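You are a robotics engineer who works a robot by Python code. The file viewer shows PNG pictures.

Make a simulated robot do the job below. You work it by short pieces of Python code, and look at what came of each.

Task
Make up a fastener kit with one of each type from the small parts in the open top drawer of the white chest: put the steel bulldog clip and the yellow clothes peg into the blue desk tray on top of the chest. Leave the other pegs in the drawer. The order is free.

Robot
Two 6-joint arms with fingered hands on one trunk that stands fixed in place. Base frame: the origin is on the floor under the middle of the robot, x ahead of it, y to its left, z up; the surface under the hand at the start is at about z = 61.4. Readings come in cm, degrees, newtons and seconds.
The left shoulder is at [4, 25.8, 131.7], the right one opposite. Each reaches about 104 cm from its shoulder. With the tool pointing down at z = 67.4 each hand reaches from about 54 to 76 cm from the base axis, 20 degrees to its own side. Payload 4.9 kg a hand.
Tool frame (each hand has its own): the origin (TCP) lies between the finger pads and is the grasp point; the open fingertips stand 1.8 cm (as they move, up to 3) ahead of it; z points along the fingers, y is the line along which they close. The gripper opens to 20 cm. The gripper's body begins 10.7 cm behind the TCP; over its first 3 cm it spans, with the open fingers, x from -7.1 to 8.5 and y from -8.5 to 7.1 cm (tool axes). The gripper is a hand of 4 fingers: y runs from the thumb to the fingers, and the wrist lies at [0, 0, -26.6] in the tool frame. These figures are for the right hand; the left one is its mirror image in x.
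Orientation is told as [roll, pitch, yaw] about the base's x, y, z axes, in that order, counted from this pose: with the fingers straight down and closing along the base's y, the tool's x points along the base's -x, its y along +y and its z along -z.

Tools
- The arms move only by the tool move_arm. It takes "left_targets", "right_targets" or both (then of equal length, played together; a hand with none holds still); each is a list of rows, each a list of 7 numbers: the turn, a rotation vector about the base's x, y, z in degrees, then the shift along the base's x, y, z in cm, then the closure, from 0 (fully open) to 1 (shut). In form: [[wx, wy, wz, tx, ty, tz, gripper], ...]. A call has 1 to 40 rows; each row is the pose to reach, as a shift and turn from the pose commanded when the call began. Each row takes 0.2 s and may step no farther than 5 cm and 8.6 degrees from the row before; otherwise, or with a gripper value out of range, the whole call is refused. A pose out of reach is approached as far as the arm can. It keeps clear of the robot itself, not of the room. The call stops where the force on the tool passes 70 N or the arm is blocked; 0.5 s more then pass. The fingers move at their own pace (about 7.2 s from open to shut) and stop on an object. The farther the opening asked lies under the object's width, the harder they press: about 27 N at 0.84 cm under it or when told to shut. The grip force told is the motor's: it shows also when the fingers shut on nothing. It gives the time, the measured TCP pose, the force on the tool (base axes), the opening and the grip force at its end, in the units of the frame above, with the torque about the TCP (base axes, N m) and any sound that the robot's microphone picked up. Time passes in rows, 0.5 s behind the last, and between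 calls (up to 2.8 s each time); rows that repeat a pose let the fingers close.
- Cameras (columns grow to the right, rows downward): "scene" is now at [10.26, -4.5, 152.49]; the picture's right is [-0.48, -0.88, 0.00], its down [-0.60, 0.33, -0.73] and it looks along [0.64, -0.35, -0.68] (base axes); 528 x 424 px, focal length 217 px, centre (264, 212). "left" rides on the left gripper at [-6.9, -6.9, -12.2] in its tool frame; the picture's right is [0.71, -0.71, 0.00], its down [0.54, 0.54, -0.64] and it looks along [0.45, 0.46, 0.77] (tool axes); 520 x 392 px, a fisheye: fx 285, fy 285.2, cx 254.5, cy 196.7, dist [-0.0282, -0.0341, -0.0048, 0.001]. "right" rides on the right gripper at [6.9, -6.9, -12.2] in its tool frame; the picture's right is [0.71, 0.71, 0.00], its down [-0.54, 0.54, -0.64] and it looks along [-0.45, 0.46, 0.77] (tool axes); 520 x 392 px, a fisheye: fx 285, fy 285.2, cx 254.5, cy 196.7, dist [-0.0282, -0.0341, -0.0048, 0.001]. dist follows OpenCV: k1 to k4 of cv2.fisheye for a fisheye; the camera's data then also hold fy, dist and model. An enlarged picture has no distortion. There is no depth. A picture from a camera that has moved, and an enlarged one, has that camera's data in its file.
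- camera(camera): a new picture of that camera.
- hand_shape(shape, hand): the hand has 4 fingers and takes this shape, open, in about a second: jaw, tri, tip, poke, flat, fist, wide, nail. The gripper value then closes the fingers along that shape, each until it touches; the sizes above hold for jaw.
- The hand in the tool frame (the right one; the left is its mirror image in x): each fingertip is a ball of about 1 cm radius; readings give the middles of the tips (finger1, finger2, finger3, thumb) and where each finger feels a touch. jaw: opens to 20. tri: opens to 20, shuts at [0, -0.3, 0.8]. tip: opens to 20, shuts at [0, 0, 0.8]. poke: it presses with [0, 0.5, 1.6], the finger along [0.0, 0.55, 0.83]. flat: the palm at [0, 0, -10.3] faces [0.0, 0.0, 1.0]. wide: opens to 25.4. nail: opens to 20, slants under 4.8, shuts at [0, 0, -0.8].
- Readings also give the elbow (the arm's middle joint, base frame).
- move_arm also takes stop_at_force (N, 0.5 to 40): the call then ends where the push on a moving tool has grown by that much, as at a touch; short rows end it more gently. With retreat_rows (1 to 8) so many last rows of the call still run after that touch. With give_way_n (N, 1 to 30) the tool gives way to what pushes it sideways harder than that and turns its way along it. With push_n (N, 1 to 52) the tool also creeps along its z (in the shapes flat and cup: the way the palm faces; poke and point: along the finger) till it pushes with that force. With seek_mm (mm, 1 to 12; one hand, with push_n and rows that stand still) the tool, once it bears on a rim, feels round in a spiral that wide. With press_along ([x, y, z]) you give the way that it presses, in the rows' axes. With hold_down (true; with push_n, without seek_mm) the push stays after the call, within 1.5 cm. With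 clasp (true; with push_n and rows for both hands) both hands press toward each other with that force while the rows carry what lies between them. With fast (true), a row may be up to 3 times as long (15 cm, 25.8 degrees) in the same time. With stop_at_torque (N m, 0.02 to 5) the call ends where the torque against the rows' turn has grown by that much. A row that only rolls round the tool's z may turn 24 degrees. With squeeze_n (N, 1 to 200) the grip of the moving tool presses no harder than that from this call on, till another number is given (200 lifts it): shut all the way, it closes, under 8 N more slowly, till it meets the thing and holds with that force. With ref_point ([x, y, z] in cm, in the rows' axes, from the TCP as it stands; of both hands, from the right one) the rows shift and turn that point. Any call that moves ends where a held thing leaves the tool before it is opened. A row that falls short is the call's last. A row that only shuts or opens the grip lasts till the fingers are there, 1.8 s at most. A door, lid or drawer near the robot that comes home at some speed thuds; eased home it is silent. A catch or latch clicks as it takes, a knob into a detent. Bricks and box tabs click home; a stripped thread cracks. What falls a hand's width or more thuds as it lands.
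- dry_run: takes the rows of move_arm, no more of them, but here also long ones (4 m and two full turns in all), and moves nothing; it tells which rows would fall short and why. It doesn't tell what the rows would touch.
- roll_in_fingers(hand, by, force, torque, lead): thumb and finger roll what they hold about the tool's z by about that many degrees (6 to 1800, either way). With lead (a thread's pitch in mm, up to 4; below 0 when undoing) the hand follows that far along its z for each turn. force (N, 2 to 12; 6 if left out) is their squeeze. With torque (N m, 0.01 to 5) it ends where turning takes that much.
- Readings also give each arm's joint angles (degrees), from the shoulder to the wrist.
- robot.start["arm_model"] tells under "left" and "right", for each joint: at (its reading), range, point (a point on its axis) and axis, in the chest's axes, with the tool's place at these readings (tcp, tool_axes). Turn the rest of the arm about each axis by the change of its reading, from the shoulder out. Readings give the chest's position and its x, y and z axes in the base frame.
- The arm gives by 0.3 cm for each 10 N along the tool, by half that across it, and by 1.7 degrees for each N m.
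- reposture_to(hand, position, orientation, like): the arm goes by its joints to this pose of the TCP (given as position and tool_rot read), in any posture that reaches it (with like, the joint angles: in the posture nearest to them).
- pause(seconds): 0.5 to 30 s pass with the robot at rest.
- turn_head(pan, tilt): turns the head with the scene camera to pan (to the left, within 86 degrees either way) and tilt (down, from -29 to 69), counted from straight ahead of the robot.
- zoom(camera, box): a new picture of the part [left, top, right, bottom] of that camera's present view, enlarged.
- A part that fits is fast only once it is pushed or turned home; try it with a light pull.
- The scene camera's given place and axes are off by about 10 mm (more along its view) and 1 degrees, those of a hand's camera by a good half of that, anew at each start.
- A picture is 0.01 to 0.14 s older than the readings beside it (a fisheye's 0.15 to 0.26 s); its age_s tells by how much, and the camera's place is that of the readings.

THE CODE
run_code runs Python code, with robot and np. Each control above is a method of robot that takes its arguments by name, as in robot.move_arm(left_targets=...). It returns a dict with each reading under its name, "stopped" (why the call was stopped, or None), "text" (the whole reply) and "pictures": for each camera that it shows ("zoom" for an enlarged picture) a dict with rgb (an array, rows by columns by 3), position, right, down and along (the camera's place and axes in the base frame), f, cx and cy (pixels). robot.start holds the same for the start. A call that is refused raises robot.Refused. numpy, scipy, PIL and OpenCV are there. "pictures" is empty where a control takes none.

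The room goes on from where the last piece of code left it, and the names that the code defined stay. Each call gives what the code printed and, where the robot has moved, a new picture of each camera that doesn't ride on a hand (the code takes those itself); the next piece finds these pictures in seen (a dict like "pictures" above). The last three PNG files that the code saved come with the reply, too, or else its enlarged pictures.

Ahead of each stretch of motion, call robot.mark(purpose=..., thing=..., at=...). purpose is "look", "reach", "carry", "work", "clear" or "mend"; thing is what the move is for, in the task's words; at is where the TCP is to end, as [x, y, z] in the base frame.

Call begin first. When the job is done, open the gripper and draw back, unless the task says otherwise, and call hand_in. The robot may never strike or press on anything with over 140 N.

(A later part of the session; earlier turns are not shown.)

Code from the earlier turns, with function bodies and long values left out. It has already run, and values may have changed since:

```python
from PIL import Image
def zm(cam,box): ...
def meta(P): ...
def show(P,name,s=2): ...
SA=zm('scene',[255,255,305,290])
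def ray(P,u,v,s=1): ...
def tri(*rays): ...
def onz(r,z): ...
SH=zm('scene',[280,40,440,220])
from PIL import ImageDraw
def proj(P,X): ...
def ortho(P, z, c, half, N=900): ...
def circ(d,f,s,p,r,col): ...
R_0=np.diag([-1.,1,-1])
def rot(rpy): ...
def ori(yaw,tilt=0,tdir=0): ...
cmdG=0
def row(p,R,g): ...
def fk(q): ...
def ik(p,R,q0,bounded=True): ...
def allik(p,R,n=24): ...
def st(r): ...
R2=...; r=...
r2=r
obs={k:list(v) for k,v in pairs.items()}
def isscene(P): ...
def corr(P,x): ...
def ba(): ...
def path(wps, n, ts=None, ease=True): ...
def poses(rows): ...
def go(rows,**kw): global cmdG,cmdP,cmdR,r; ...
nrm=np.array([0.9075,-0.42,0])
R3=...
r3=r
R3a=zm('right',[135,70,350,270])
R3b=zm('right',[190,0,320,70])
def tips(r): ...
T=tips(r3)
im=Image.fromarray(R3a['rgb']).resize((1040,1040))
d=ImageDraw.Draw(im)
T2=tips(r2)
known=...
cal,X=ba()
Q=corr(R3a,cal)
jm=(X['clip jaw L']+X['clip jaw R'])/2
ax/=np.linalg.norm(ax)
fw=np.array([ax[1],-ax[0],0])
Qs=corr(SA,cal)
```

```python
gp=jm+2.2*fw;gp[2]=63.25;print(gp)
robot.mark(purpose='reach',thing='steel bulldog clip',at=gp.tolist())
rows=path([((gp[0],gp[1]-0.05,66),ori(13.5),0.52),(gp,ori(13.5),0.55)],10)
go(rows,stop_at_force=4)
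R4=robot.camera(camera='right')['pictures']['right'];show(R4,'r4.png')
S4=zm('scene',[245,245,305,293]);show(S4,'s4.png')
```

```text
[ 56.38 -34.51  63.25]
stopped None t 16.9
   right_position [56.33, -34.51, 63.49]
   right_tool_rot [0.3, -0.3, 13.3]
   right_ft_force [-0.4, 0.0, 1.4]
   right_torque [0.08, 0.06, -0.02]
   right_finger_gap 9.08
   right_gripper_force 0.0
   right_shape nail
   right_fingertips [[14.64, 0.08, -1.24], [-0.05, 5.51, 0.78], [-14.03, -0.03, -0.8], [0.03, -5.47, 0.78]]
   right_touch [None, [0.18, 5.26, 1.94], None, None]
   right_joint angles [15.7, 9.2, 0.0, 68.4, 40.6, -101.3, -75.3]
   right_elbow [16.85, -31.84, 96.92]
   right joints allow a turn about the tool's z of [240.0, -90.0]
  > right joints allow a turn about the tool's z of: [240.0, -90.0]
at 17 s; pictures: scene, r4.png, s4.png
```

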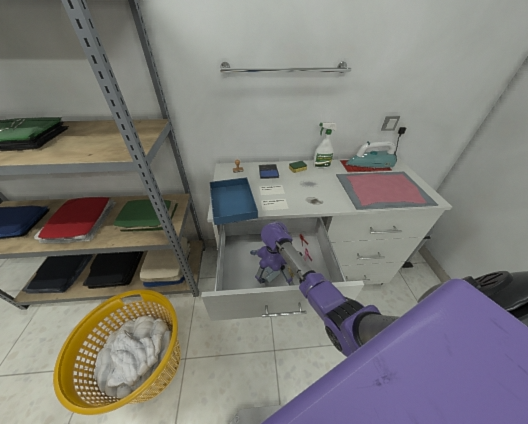

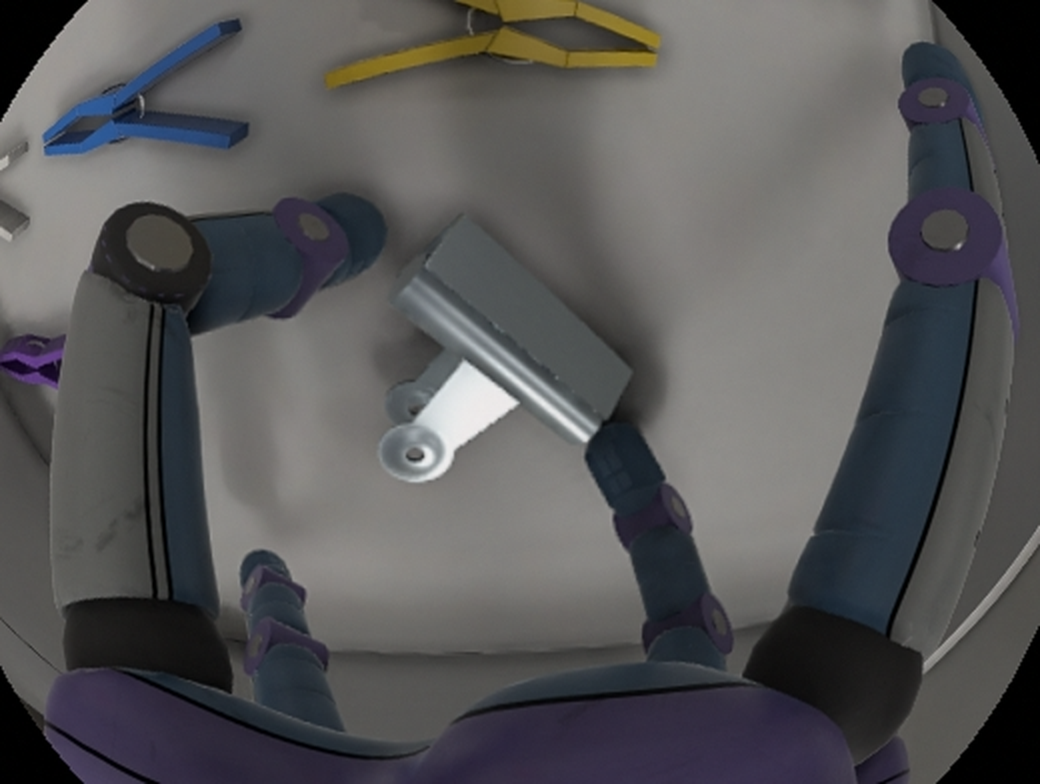

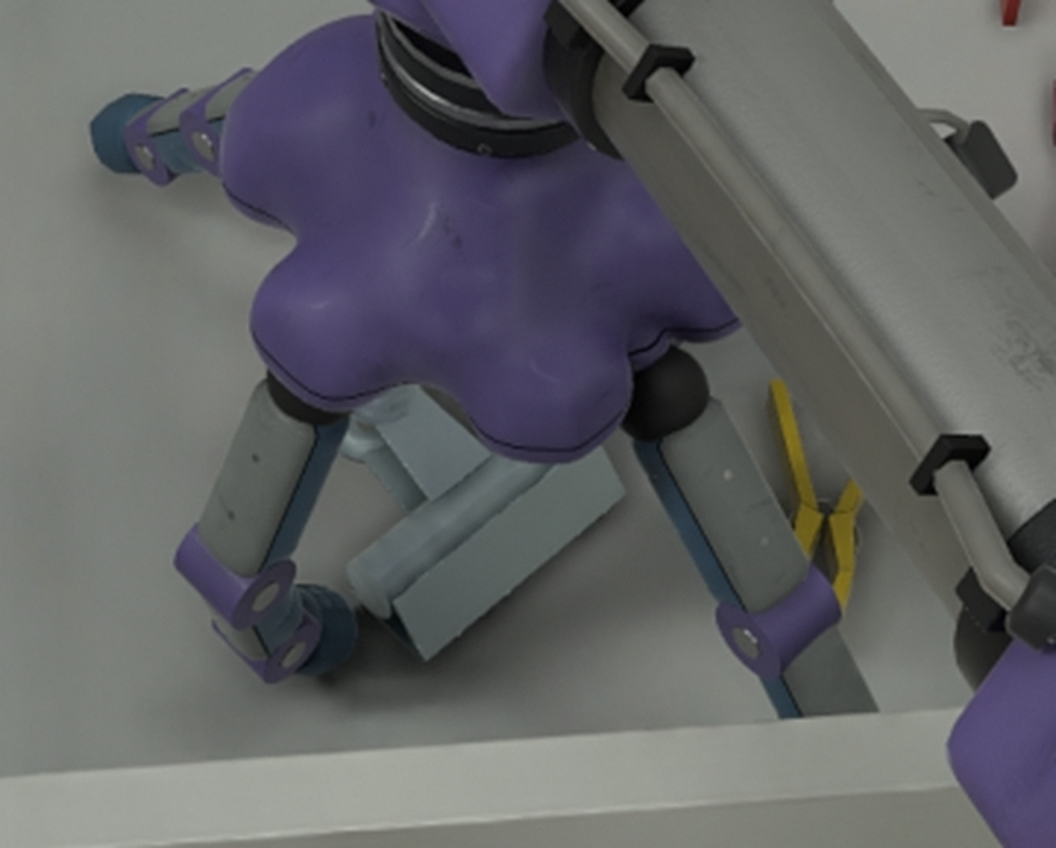

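```python
r4=r
rows=[[0,0,0,0,0,0.12,0.70]]*6
go(rows,squeeze_n=12)
R5=zm('right',[135,80,350,280]);show(R5,'r5.png')
```

```text
stopped None t 18.7
   right_position [56.32, -34.5, 63.46]
   right_tool_rot [-0.3, 0.0, 13.7]
   right_ft_force [-0.8, -0.8, -0.7]
   right_mean force [0.14, -0.22, 0.07]
   right_torque [0.03, 0.0, 0.0]
   right_finger_gap 6.82
   right_gripper_force 12.1
   right_shape nail
   right_fingertips [[11.99, 0.0, 0.48], [-0.05, 4.37, 0.62], [-11.86, -0.04, 0.48], [-0.06, -4.47, 0.54]]
   right_touch [None, [0.03, 3.71, 0.63], None, [0.0, -3.7, 0.52]]
   right_joint angles [15.9, 9.0, 0.0, 68.2, 40.0, -101.5, -75.6]
   right_elbow [17.08, -31.61, 96.73]
   right joints allow a turn about the tool's z of [240.0, -90.0]
  > right joints allow a turn about the tool's z of: [240.0, -90.0]
at 19 s; pictures: scene, r5.png
```

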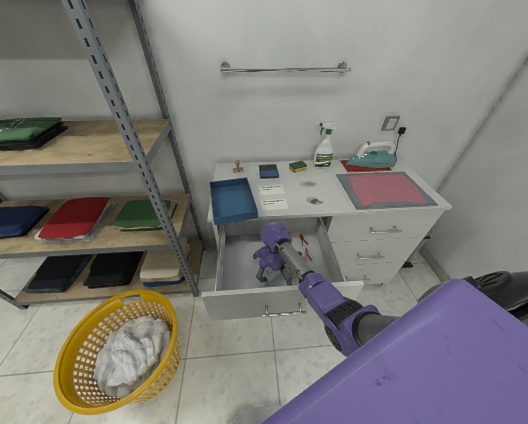

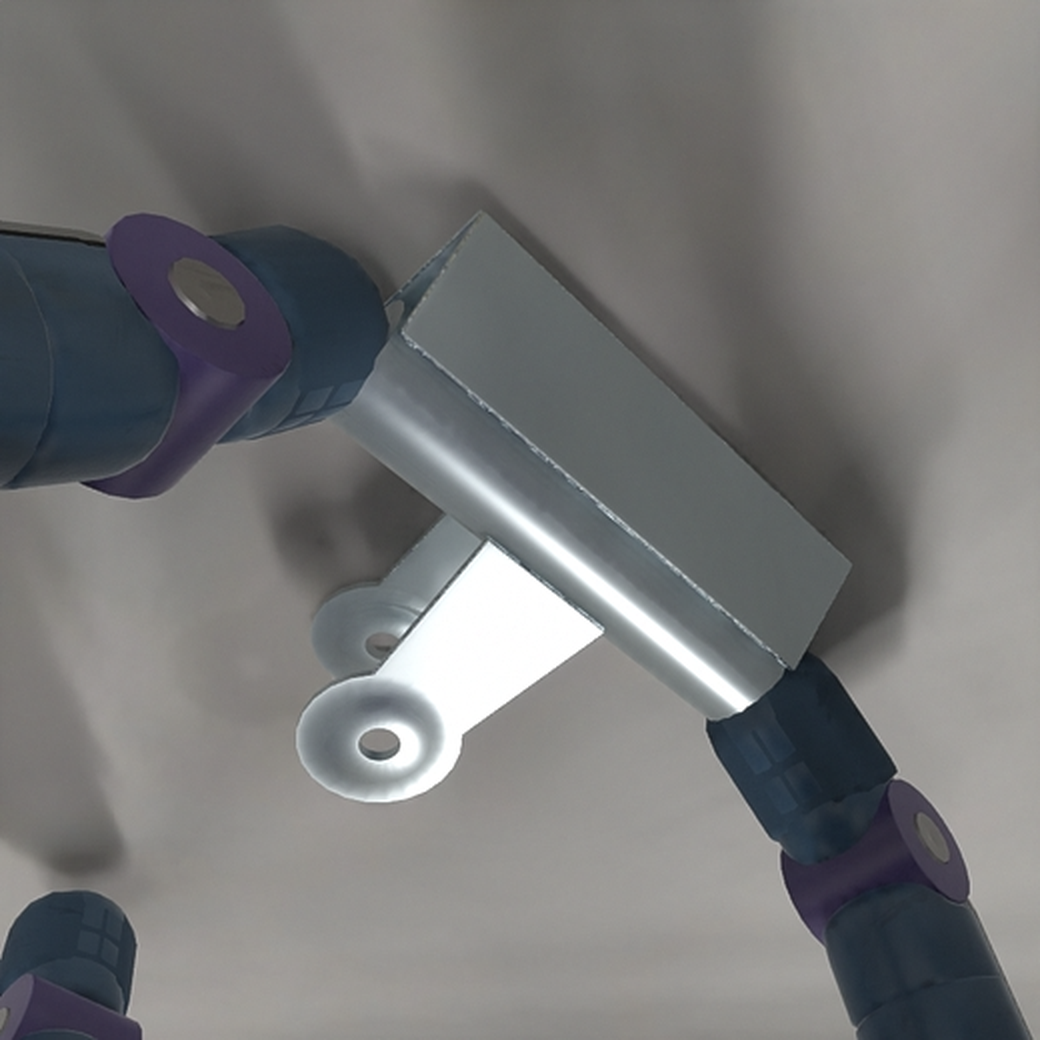

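```python
rr=robot.camera(camera='right');R5f=rr['pictures']['right'];show(R5f,'r5f.png');print(rr['text'])
S5=zm('scene',[245,245,305,293]);show(S5,'s5.png')
def intool(r,P,u,v,s,axis,val):
    M=rot(r['right_tool_rot']).as_matrix()@R_0;o,dd=ray(corr(P,cal),u,v,s)
    o=M.T@(o-np.array(r['right_position']));dd=M.T@dd
    return o+dd*(val-o[axis])/dd[axis]
print('thumb mid',intool(r4,R4,158,240,2,0,1.3),'dist',intool(r4,R4,313,226,2,0,1.2))
print('f2 mid',intool(r4,R4,719,623,2,0,1.3),'dist',intool(r4,R4,679,510,2,0,1.2))
print('f1 mid',intool(r4,R4,942,230,2,1,-1.3),'dist',intool(r4,R4,933,97,2,1,-1.2))
u=np.array([0.965,-0.263,0]);w=np.array([0.263,0.965,0]);F=(X['tray FR top']+X['tray FL top'])/2
qn=np.array(r['right_joint angles'])
for dpt,lat in ((5,1.5),(6,1.5),(10,-4),(14,0)):
    for tilt in (8,12,15,18,22,26,30):
        p=F+dpt*u+lat*w;p[2]=84.2
        q,e=ik(p,ori(-15,tilt,-15),[57,2,0,30,25,-83,-60]);print(dpt,lat,tilt,p,q,round(e,2))
```

```text
taken
thumb mid [ 1.3  -8.35 -5.81] dist [ 1.2  -6.46 -2.44]
f2 mid [ 1.3   7.29 -5.68] dist [ 1.2   6.43 -1.94]
f1 mid [ 9.66 -1.3  -6.8 ] dist [12.34 -1.2  -3.85]
5 1.5 8 [ 82.24 -26.89  84.2 ] [ 69.09   0.11   0.     9.73  22.07 -83.89 -50.33] 0.16
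5 1.5 12 [ 82.24 -26.89  84.2 ] [ 57.45  -0.26   0.    31.21  24.04 -92.04 -46.97] 0.0
5 1.5 15 [ 82.24 -26.89  84.2 ] [ 52.9   -0.56   0.    39.01  23.21 -92.52 -46.59] 0.0
5 1.5 18 [ 82.24 -26.89  84.2 ] [ 49.25  -0.87   0.    44.94  21.8  -91.74 -46.71] 0.0
5 1.5 22 [ 82.24 -26.89  84.2 ] [ 45.1   -1.31   0.    51.24  19.4  -89.57 -47.31] 0.0
5 1.5 26 [ 82.24 -26.89  84.2 ] [ 41.45  -1.77   0.    56.35  16.61 -86.54 -48.18] 0.0
5 1.5 30 [ 82.24 -26.89  84.2 ] [ 38.15  -2.25   0.    60.58  13.53 -82.87 -49.19] 0.0
6 1.5 8 [ 83.2  -27.16  84.2 ] [ 69.1    0.3    0.     9.73  21.56 -82.25 -51.15] 0.75
6 1.5 12 [ 83.2  -27.16  84.2 ] [ 62.51  -0.05   0.    21.82  21.9  -86.44 -49.12] 0.0
6 1.5 15 [ 83.2  -27.16  84.2 ] [ 56.22  -0.33   0.    33.    21.94 -89.03 -47.96] 0.0
6 1.5 18 [ 83.2  -27.16  84.2 ] [ 51.97  -0.63   0.    40.12  20.88 -89.01 -47.76] 0.0
6 1.5 22 [ 83.2  -27.16  84.2 ] [ 47.41  -1.04   0.    47.25  18.76 -87.4  -48.1 ] 0.0
6 1.5 26 [ 83.2  -27.16  84.2 ] [ 43.53  -1.48   0.    52.84  16.15 -84.72 -48.78] 0.0
6 1.5 30 [ 83.2  -27.16  84.2 ] [ 40.08  -1.94   0.    57.39  13.2  -81.29 -49.64] 0.0
10 -4 8 [ 85.62 -33.52  84.2 ] [ 69.     4.8    0.     9.72  22.12 -77.5  -57.55] 2.43
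10 -4 12 [ 85.62 -33.52  84.2 ] [ 68.72   4.57   0.     9.72  20.37 -75.1  -57.85] 1.4
10 -4 15 [ 85.62 -33.52  84.2 ] [ 68.49   4.38   0.     9.73  18.97 -73.24 -58.  ] 0.63
10 -4 18 [ 85.62 -33.52  84.2 ] [ 63.95   4.21   0.    17.9   19.39 -75.79 -56.67] 0.0
10 -4 22 [ 85.62 -33.52  84.2 ] [ 55.1    4.08   0.    33.41  20.13 -79.26 -54.89] 0.0
10 -4 26 [ 85.62 -33.52  84.2 ] [ 49.87   3.9    0.    41.72  18.89 -78.26 -54.63] 0.0
10 -4 30 [ 85.62 -33.52  84.2 ] [ 45.68   3.69   0.    47.8   16.95 -75.81 -54.82] 0.0
14 0 8 [ 90.53 -30.71  84.2 ] [ 68.89   2.69   0.     9.73  18.41 -69.76 -58.  ] 5.44
14 0 12 [ 90.53 -30.71  84.2 ] [ 68.56   2.45   0.     9.73  16.52 -67.29 -58.2 ] 4.45
14 0 15 [ 90.53 -30.71  84.2 ] [ 68.28   2.25   0.     9.73  15.02 -65.38 -58.27] 3.72
14 0 18 [ 90.53 -30.71  84.2 ] [ 67.98   2.05   0.     9.73  13.42 -63.4  -58.25] 2.99
14 0 22 [ 90.53 -30.71  84.2 ] [ 67.54   1.76   0.     9.73  11.1  -60.66 -58.09] 2.04
14 0 26 [ 90.53 -30.71  84.2 ] [ 67.05   1.45   0.     9.73   8.52 -57.77 -57.7 ] 1.12
14 0 30 [ 90.53 -30.71  84.2 ] [ 66.49   1.11   0.     9.73   5.58 -54.71 -57.03] 0.23
at 19 s; pictures: r5f.png, s5.png
```

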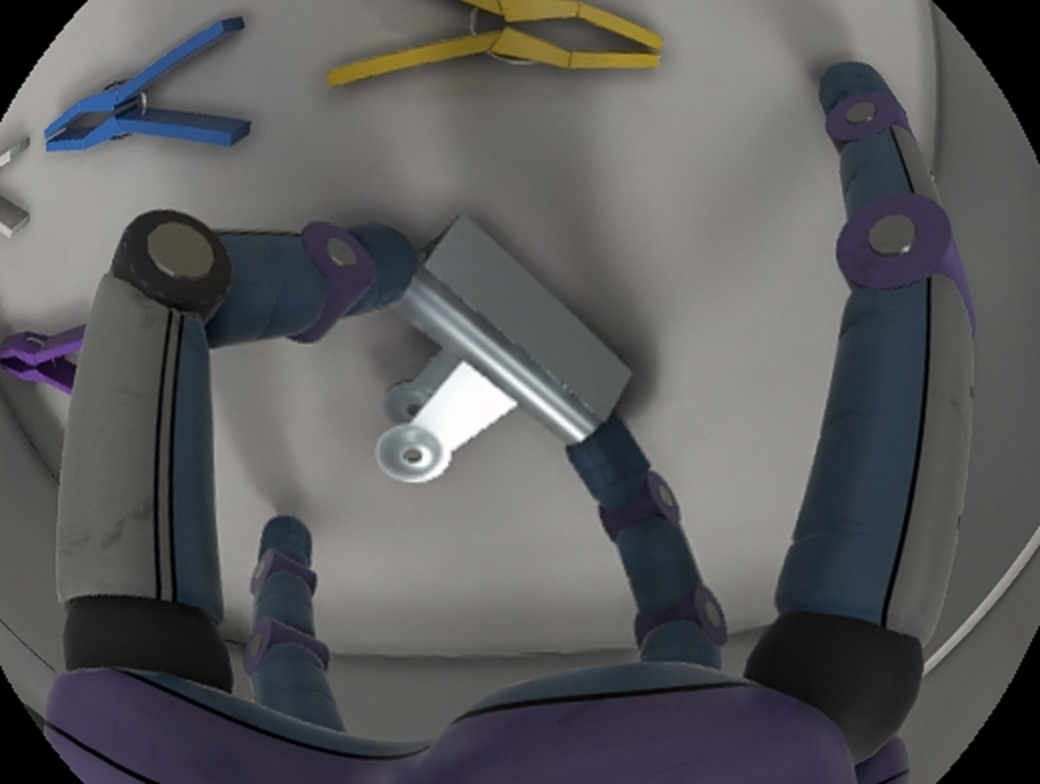

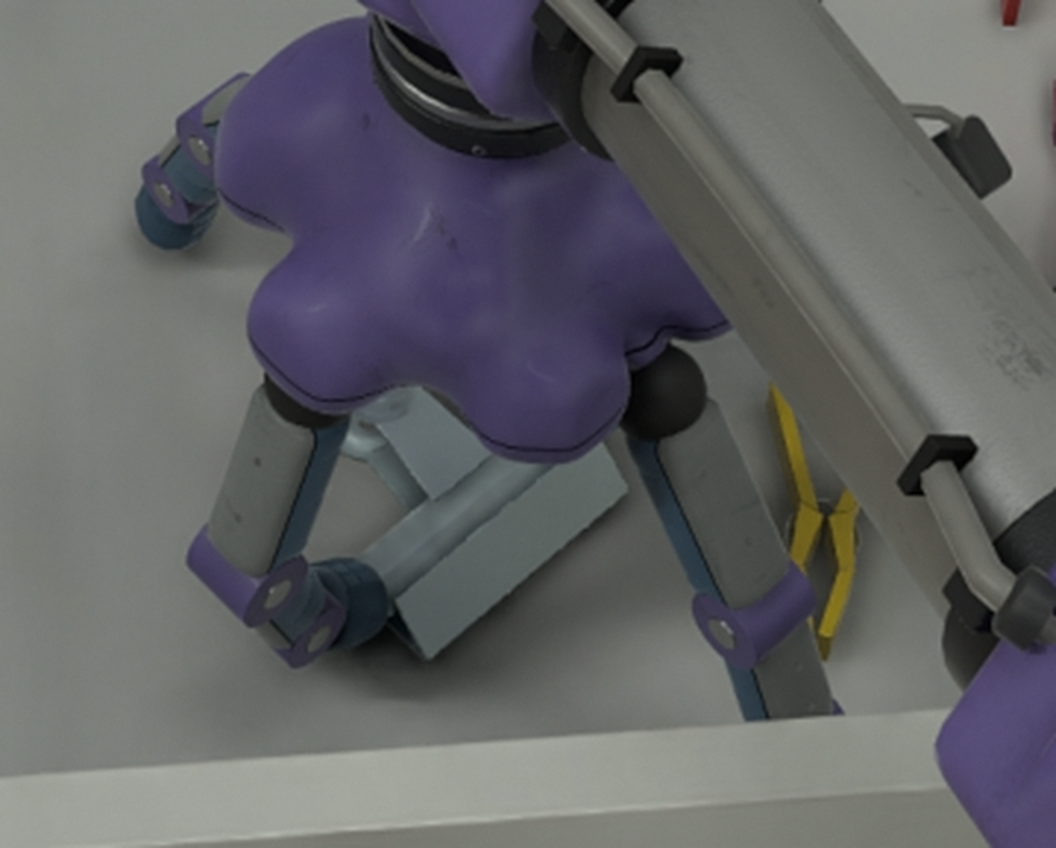

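```python
pc=F+5.2*u+1.0*w;pc[2]=84.3;print(pc)
g=cmdG
wps=[((56.45,-34.5,72),ori(13,1,-8),g),((58,-34,84),ori(7,8,-8),g),((66,-31.8,91.5),ori(0,12,-8),g),((77,-28.8,92),ori(-6,12,-8),g),((pc[0],pc[1],89.3),ori(-8,12,-8),g)]
rows=path(wps,28)
for p,R,_ in poses(rows)[1::2]:
    a=p+R.apply(R_0@[-11.9,0,0.5]);b=p+R.apply(R_0@[11.9,0,0.5]);c=p+R.apply(R_0@[2.3,0,1.9])
    print(p,'front',round((a-F)@u,1),round(a[2],1),'rear n',round(b@nrm,1),round(b[2],1),'jaw',round((c-F)@u,1),round(c[2],1))
t=robot.dry_run(right_targets=rows)['text'];print(t)
if 'fall short' not in t:
    robot.mark(purpose='carry',thing='steel bulldog clip',at=pc.tolist())
    go(rows)
    R6=robot.camera(camera='right')['pictures']['right'];show(R6,'r6.png')
    S6=zm('scene',[195,160,285,235]);show(S6,'s6.png')
```

```text
[ 82.3  -27.43  84.3 ]
[ 56.38 -34.51  65.01] front -7.5 64.5 rear n 56.3 64.5 jaw -20.0 63.1
[ 56.4  -34.5   67.72] front -7.5 67.3 rear n 56.3 67.2 jaw -19.9 65.8
[ 56.44 -34.5   71.17] front -7.4 70.8 rear n 56.3 70.5 jaw -19.9 69.2
[ 56.59 -34.46  75.12] front -7.2 75.0 rear n 56.4 74.2 jaw -19.7 73.1
[ 57.06 -34.31  79.4 ] front -6.6 79.9 rear n 56.5 77.9 jaw -19.3 77.3
[ 57.86 -34.04  83.47] front -5.7 84.5 rear n 56.9 81.4 jaw -18.5 81.3
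[ 59.92 -33.46  87.41] front -3.7 88.9 rear n 58.3 84.9 jaw -16.6 85.2
[ 63.75 -32.41  90.72] front -0.1 92.6 rear n 61.1 87.9 jaw -13.2 88.4
[ 67.7  -31.33  91.65] front 3.5 93.6 rear n 64.1 88.7 jaw -9.6 89.3
[ 71.95 -30.16  91.89] front 7.4 93.9 rear n 67.2 88.9 jaw -5.9 89.6
[ 75.84 -29.11  91.99] front 11.0 94.0 rear n 70.2 89.0 jaw -2.4 89.7
[ 78.85 -28.32  91.55] front 13.7 93.5 rear n 72.5 88.6 jaw 0.3 89.2
[ 81.03 -27.75  90.22] front 15.7 92.2 rear n 74.2 87.3 jaw 2.2 87.9
[ 82.3  -27.43  89.3 ] front 16.9 91.3 rear n 75.2 86.3 jaw 3.4 87.0
every row is in reach
right fingertips at the last pose, as now bent (base frame): [[70.8, -25.8, 86.3], [83.0, -23.1, 88.7], [93.9, -29.1, 91.3], [81.8, -31.8, 88.8]]
stopped stopped in row 13 (right hand): the held thing left the tool; the commanded pose is now the measured one t 21.7
   right_position [58.04, -33.99, 84.17]
   right_tool_rot [-2.0, -7.6, 7.1]
   right_ft_force [-0.6, 0.7, -0.6]
   right_torque [-0.02, 0.01, 0.0]
   right_finger_gap 5.53
   right_gripper_force 0.0
   right_shape nail
   right_fingertips [[14.19, 0.04, -0.94], [-0.02, 3.93, -0.14], [-14.03, -0.04, -0.87], [-0.01, -4.02, 0.06]]
   right_joint angles [15.2, 12.8, 0.0, 98.6, 61.9, -134.1, -45.6]
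   right_elbow [16.59, -34.09, 97.59]
   right joints allow a turn about the tool's z of [210.0, -120.0]
  > right joints allow a turn about the tool's z of: [210.0, -120.0]
  > heard: thud
  > stopped in row 13 (right hand): the held thing left the tool; the commanded pose is now the measured one
at 22 s; pictures: scene, r6.png, s6.png
```

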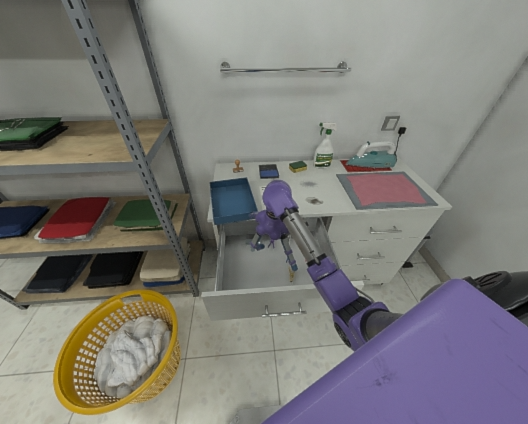

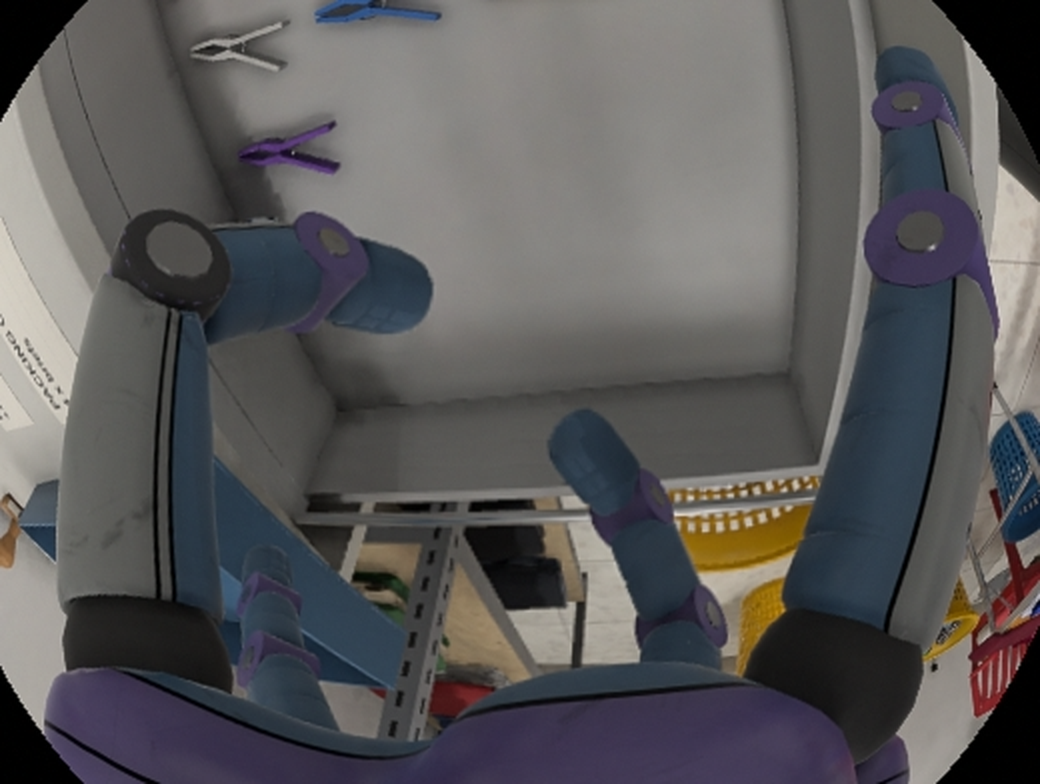

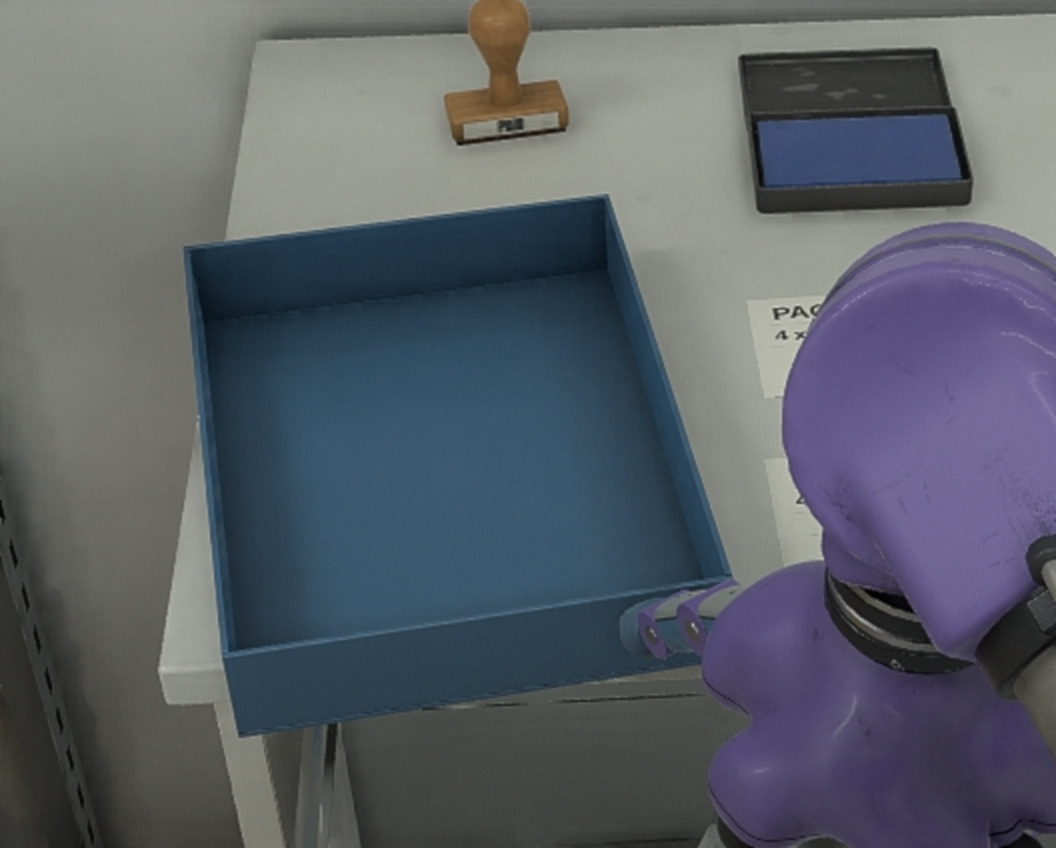

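```python
cmdR=rot(r['right_tool_rot']);r6=r
R6a=zm('right',[80,50,230,200]);show(R6a,'r6a.png')
S6a=zm('scene',[210,205,350,300]);show(S6a,'s6a.png')
S6b=zm('scene',[235,220,290,262]);show(S6b,'s6b.png')
```

```text
at 22 s; pictures: r6a.png, s6a.png, s6b.png
```

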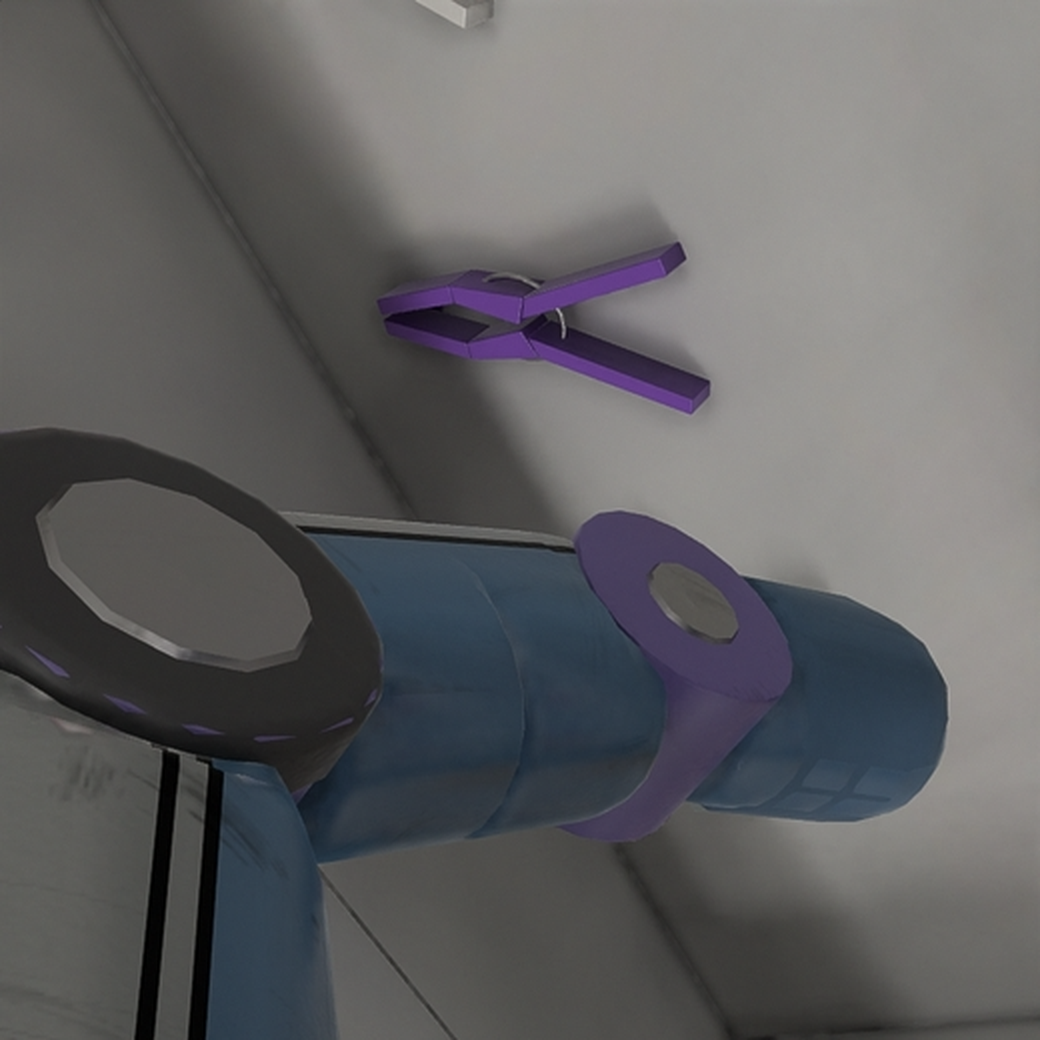

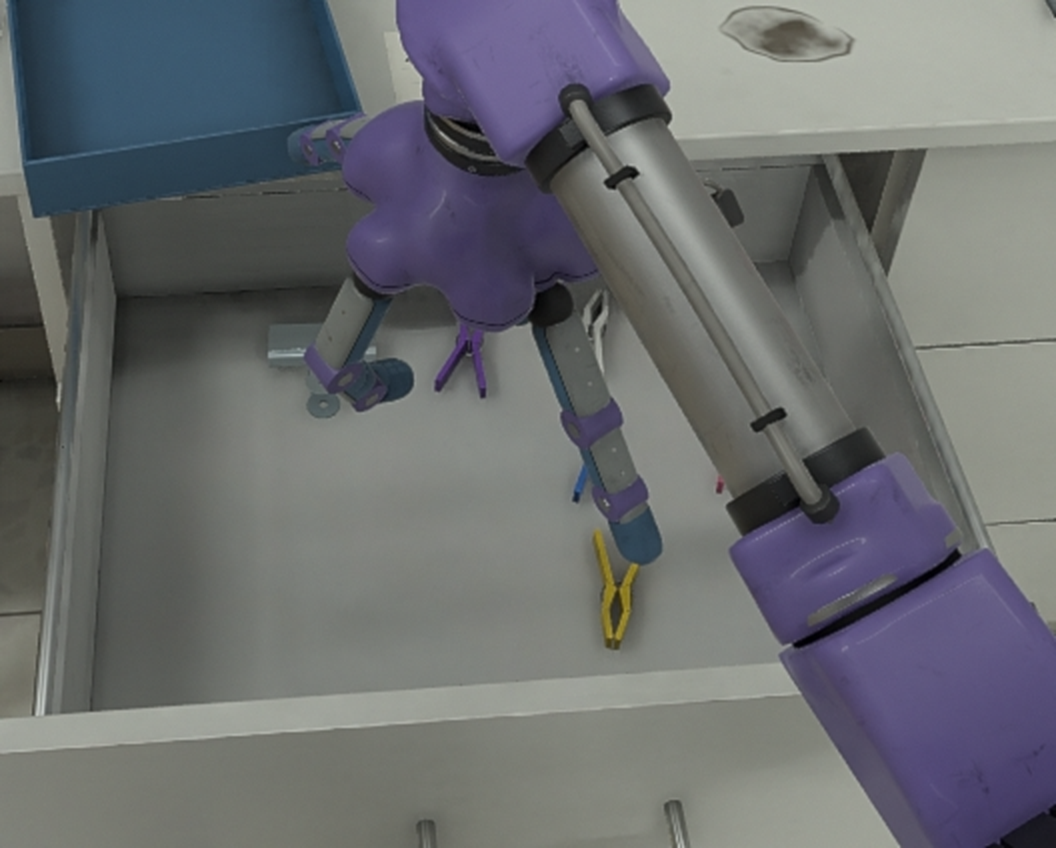

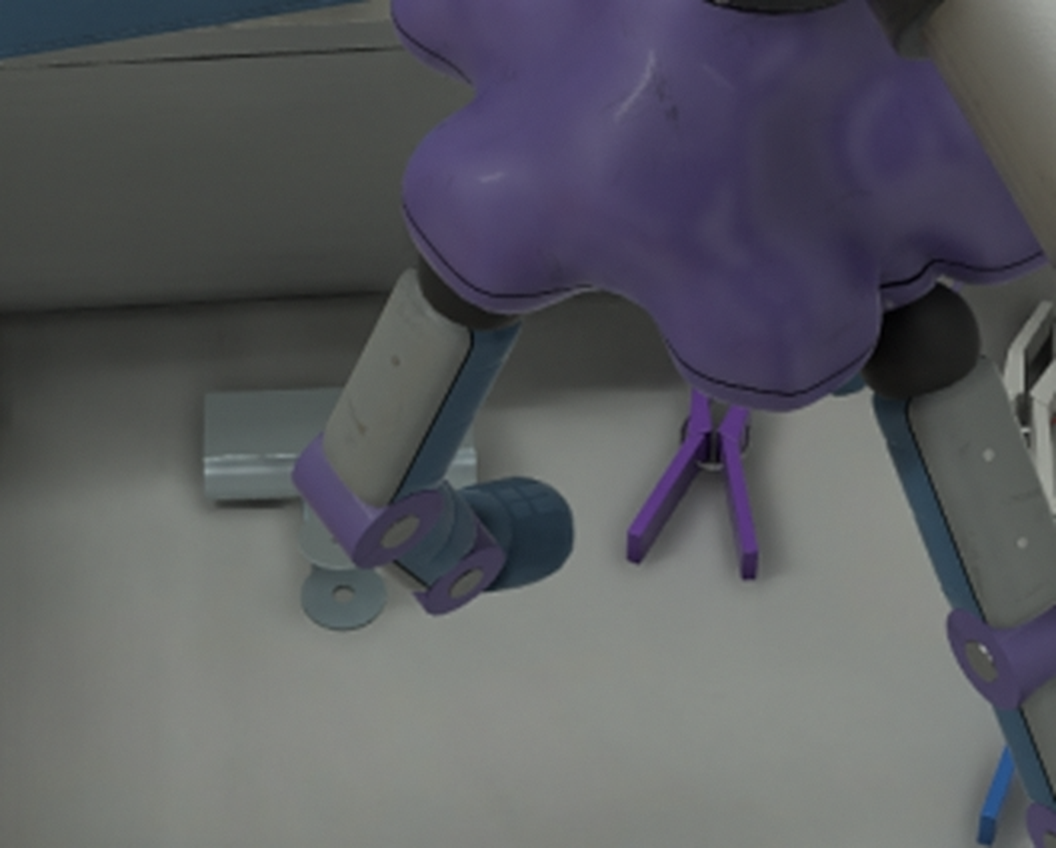

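```python
tv=np.array([0.42,0.9075,0]);FL=61.5
def nt(p): return np.array([p@nrm,p@tv,p[2]])
def ntz(n,t,z): return n*nrm/ (nrm@nrm)+t*tv/(tv@tv)+np.array([0,0,z])
Qs=corr(S6b,cal)
for nm,uv,z in (('jaw L',(206,394),61.6),('plate L',(204,457),62.9),('plate R',(476,448),62.9),('low hole',(343,594),61.4),('up ring',(344,535),63.8),('wall',(0,314),61.3),('wall',(380,293),61.3),('purple legL',(634,537),62.6),('purple legR',(750,554),62.6)):
    p=onz(ray(Qs,*uv,2),z);print(nm,p,nt(p))
print('tray',nt(X['tray FR top']),nt(X['tray FL top']))
Q6=corr(S6,cal);Q6a=corr(S6a,cal)
print('top edge',nt(onz(ray(Q6,162,668,2),81.8)),nt(onz(ray(Q6a,1050,122,2),81.8)))
def onn(rr,n):
    o,dd=rr;return o+dd*(n-o@nrm)/(dd@nrm)
print('under',nt(onn(ray(Q6,168,704,2),83)),nt(onn(ray(Qs,200,57,2),84.5)))
print('left wall',nt(X['back L floor']))
# body size of the hand from the start picture
r1s={'right_position':[48.64,-55.47,113.73],'right_tool_rot':[0,0,-28.8]}
for nm,uv in (('palm L',(401,465)),('palm L top',(432,425)),('neck L',(497,365)),('neck R',(612,385)),('flange L',(508,312)),('flange R',(625,325)),('wristL',(505,290)),('wristR',(645,310)),('wrist L2',(503,170)),('wrist top',(570,108)),('cam',(750,490))):
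    print(nm,intool(r1s,SH,*uv,2,0,0 if nm!='cam' else 7))
```

```text
jaw L [ 81.3  -32.74  61.6 ] [87.53  4.43 61.6 ]
plate L [ 78.28 -31.32  62.9 ] [84.19  4.45 62.9 ]
plate R [ 75.08 -38.03  62.9 ] [84.1  -2.98 62.9 ]
low hole [ 73.38 -33.09  61.4 ] [80.49  0.79 61.4 ]
up ring [ 73.44 -33.2   63.8 ] [80.59  0.72 63.8 ]
wall [ 87.   -28.89  61.3 ] [91.09 10.32 61.3 ]
wall [ 82.62 -38.89  61.3 ] [91.31 -0.59 61.3 ]
purple legL [ 70.57 -40.47  62.6 ] [81.04 -7.09 62.6 ]
purple legR [ 68.61 -42.94  62.6 ] [ 80.3  -10.16  62.6 ]
tray [83.   -1.92 86.19] [79.49 17.56 86.19]
top edge [83.47 21.06 81.8 ] [ 84.62 -45.98  81.8 ]
under [83.   21.01 80.2 ] [84.5   3.92 78.04]
left wall [90.98 15.49 61.41]
palm L [  0.     7.5  -12.58]
palm L top [  0.     6.26 -15.  ]
neck L [  0.    3.5 -18.4]
neck R [  0.    -3.29 -17.43]
flange L [  0.     3.72 -21.16]
flange R [  0.    -2.81 -20.61]
wristL [  0.     4.21 -22.25]
wristR [  0.    -3.59 -21.38]
wrist L2 [  0.     5.94 -27.7 ]
wrist top [  0.     3.51 -30.29]
cam [  7.    -9.02 -14.59]
at 22 s; pictures: none, as the robot has not moved
```

```python
robot.mark(purpose='mend',thing='steel bulldog clip',at=ntz(82.2,0.7,65).tolist())
r=robot.hand_shape(shape='poke',hand='right');st(r);r7=r
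R7=robot.camera(camera='right')['pictures']['right'];show(R7,'r7.png')
S7=zm('scene',[230,200,310,265]);show(S7,'s7.png')
R7a=zm('right',[90,80,200,180]);show(R7a,'r7a.png')
```

```text
stopped None t 23.6
   right_position [58.01, -34.01, 84.16]
   right_tool_rot [-2.0, -7.7, 7.1]
   right_ft_force [-0.3, 0.3, -0.5]
   right_torque [-0.06, -0.02, -0.01]
   right_finger_gap 0.0
   right_gripper_force 0.0
   right_shape poke
   right_fingertips [[3.38, -0.01, -3.72], [-0.03, 3.33, -3.3], [-3.12, -0.06, -3.31], [-0.05, 0.05, 0.82]]
   right_joint angles [15.1, 12.9, 0.0, 98.7, 61.9, -134.1, -45.6]
   right_elbow [16.88, -34.06, 97.4]
at 24 s; pictures: scene, r7.png, s7.png, r7a.png
```

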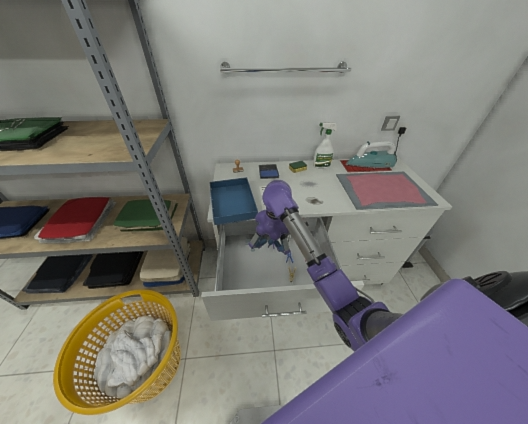

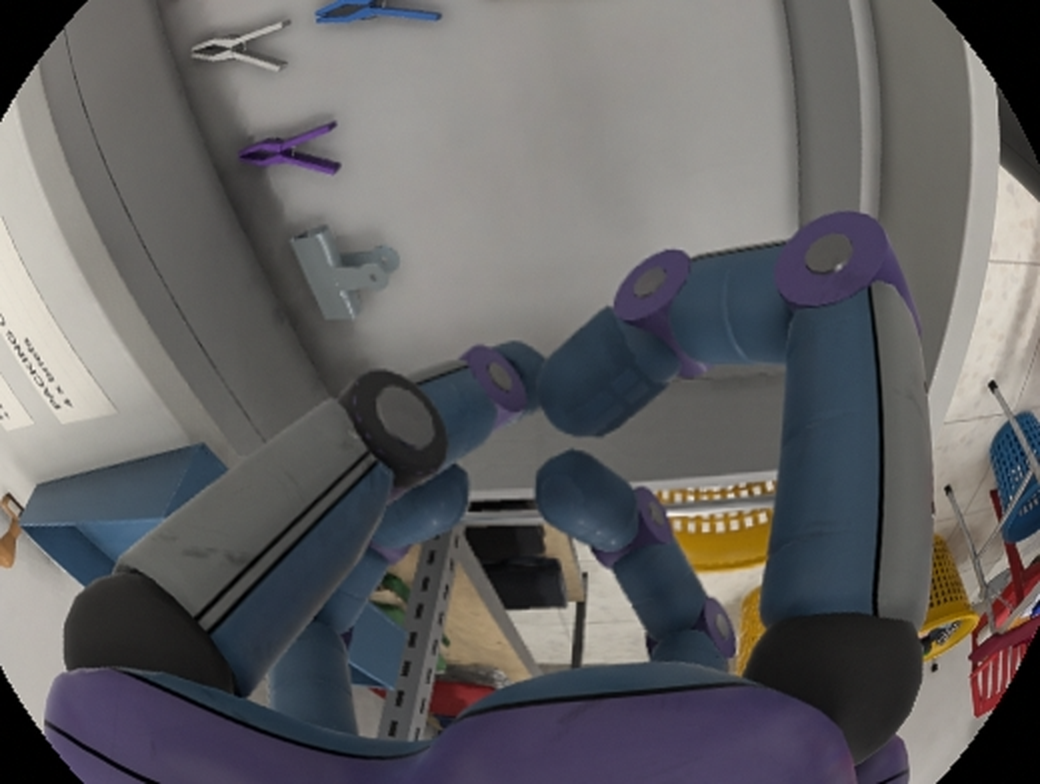

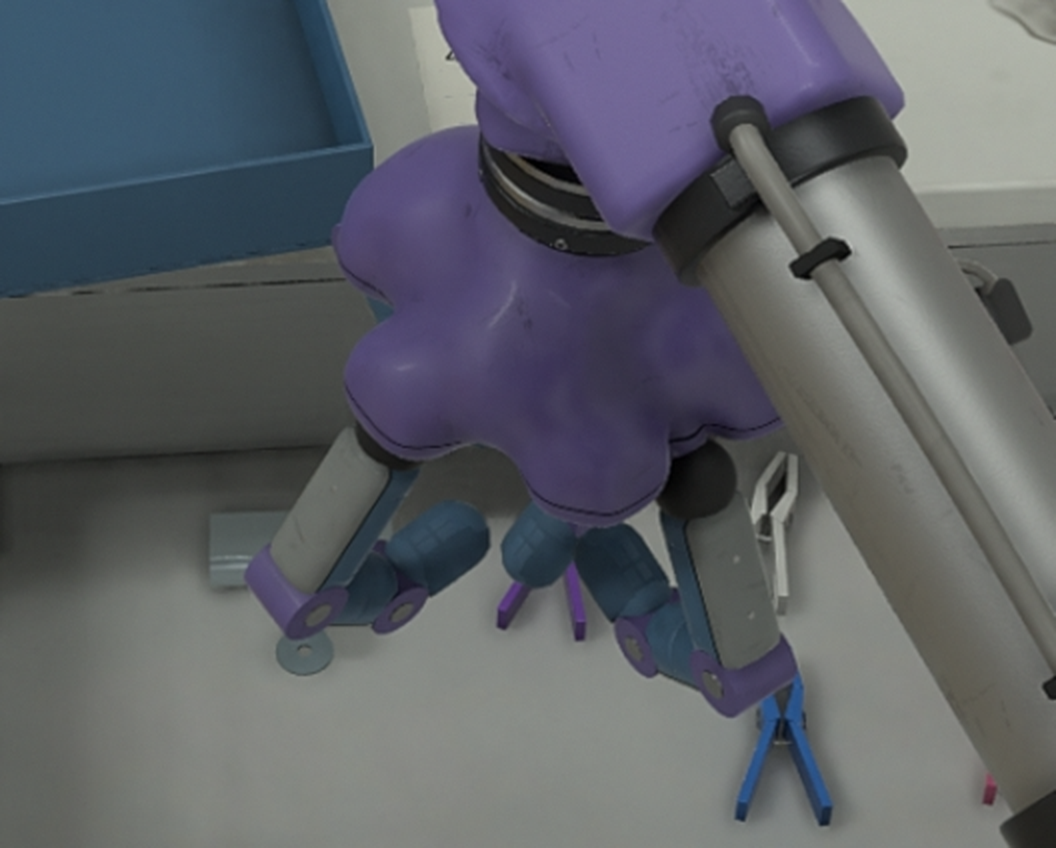

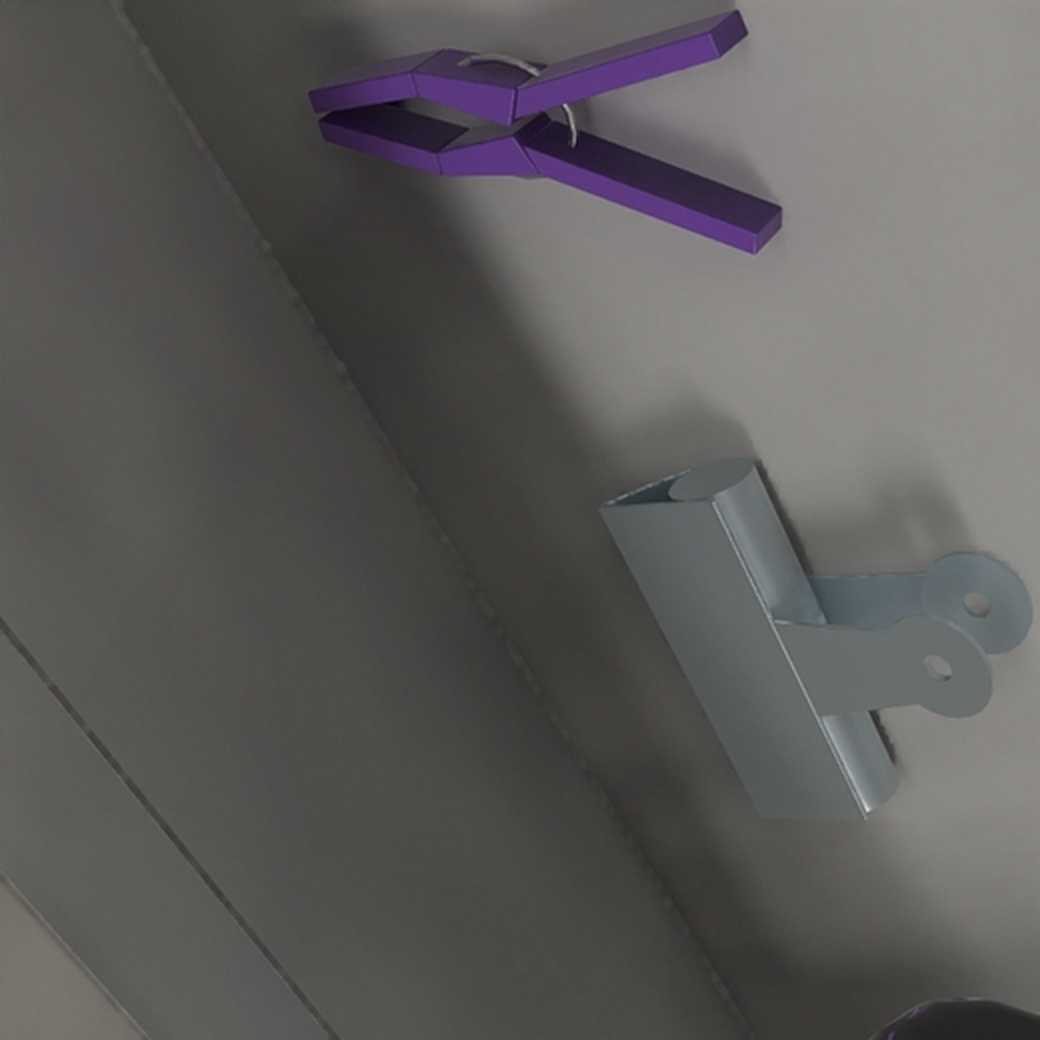

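```python
Q7=corr(R7a,cal)
C={}
for nm,a,b in (('jawL',(206,394),(763,817)),('plL',(204,457),(865,819)),('plR',(476,448),(714,503)),('low',(343,594),(975,604)),('up',(341,536),(938,667)),('purL',(634,537),(755,243)),('purR',(750,554),(716,45))):
    p,e=tri(ray(Qs,*a,2),ray(Q7,*b,2));C[nm]=p;print(nm,p,nt(p),e)
def ont(rr,t):
    o,dd=rr;return o+dd*(t-o@tv)/(dd@tv)
for uv in ((600,509),(712,480),(668,493),(754,466),(690,470)): print(uv,nt(ont(ray(Q7,*uv,2),C['plR']@tv)))
print('f1 mid',intool(r7,R7,828,252,2,1,-1.3),'dist',intool(r7,R7,650,282,2,1,-1.2))
print('th mid',intool(r7,R7,404,415,2,0,1.3),'dist',intool(r7,R7,499,376,2,0,1.2))
print('f2 mid',intool(r7,R7,721,626,2,0,1.3),'dist',intool(r7,R7,654,515,2,0,1.2))
print('cam',tri(*[(lambda rr_,P,uv:(lambda M,od:(M.T@(od[0]-np.array(rr_['right_position'])),M.T@od[1]))(rot(rr_['right_tool_rot']).as_matrix()@R_0,ray(corr(P,cal),*uv,2)))(*a) for a in ((r1s,SH,(720,495)),(r7,S7,(1005,310)))]))
Q7f=corr(R7,cal)
for uv in ((55,220),(66,220),(84,220),(132,220)): print(uv,nt(onz(ray(Q7f,*uv,2),81.8)),nt(onn(ray(Q7f,*uv,2),83.8)),nt(onn(ray(Q7f,*uv,2),91.1)))
R7b=zm('right',[10,100,170,280]);show(R7b,'r7b.png')
```

```text
jawL [ 80.75 -32.5   62.48] [86.93  4.42 62.48] [0.11, 0.11]
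plL [ 78.37 -31.34  62.96] [84.29  4.47 62.96] [0.11, 0.11]
plR [ 75.08 -38.    63.06] [84.1  -2.95 63.06] [0.1, 0.1]
low [ 73.7  -33.19  61.12] [80.82  0.83 61.12] [0.1, 0.1]
up [ 73.72 -33.21  63.57] [80.85  0.83 63.57] [0.09, 0.09]
purL [ 71.03 -40.68  62.14] [81.54 -7.08 62.14] [0.12, 0.12]
purR [ 69.02 -43.15  62.13] [ 80.76 -10.17  62.13] [0.09, 0.09]
(600, 509) [86.93 -2.95 62.57]
(712, 480) [84.66 -2.95 62.09]
(668, 493) [85.51 -2.95 62.36]
(754, 466) [83.88 -2.95 61.76]
(690, 470) [85.45 -2.95 61.41]
f1 mid [ 8.16 -1.3  -5.45] dist [ 5.25 -1.2  -2.83]
th mid [ 1.3  -3.48 -5.4 ] dist [ 1.2  -1.25 -2.21]
f2 mid [ 1.3   7.53 -5.54] dist [ 1.2   4.78 -2.83]
cam (array([  7.77,  -7.52, -14.75]), [0.46, 0.46])
(55, 220) [ 84.17 -15.16  81.8 ] [ 83.8  -15.18  82.04] [ 91.1  -14.78  77.27]
(66, 220) [ 83.34 -14.85  81.8 ] [ 83.8  -14.81  81.49] [ 91.1  -14.29  76.52]
(84, 220) [ 82.1  -14.39  81.8 ] [ 83.8  -14.22  80.57] [ 91.1  -13.49  75.28]
(132, 220) [ 79.29 -13.39  81.8 ] [ 83.8  -12.59  77.97] [ 91.1  -11.29  71.76]
at 24 s; pictures: r7b.png
```

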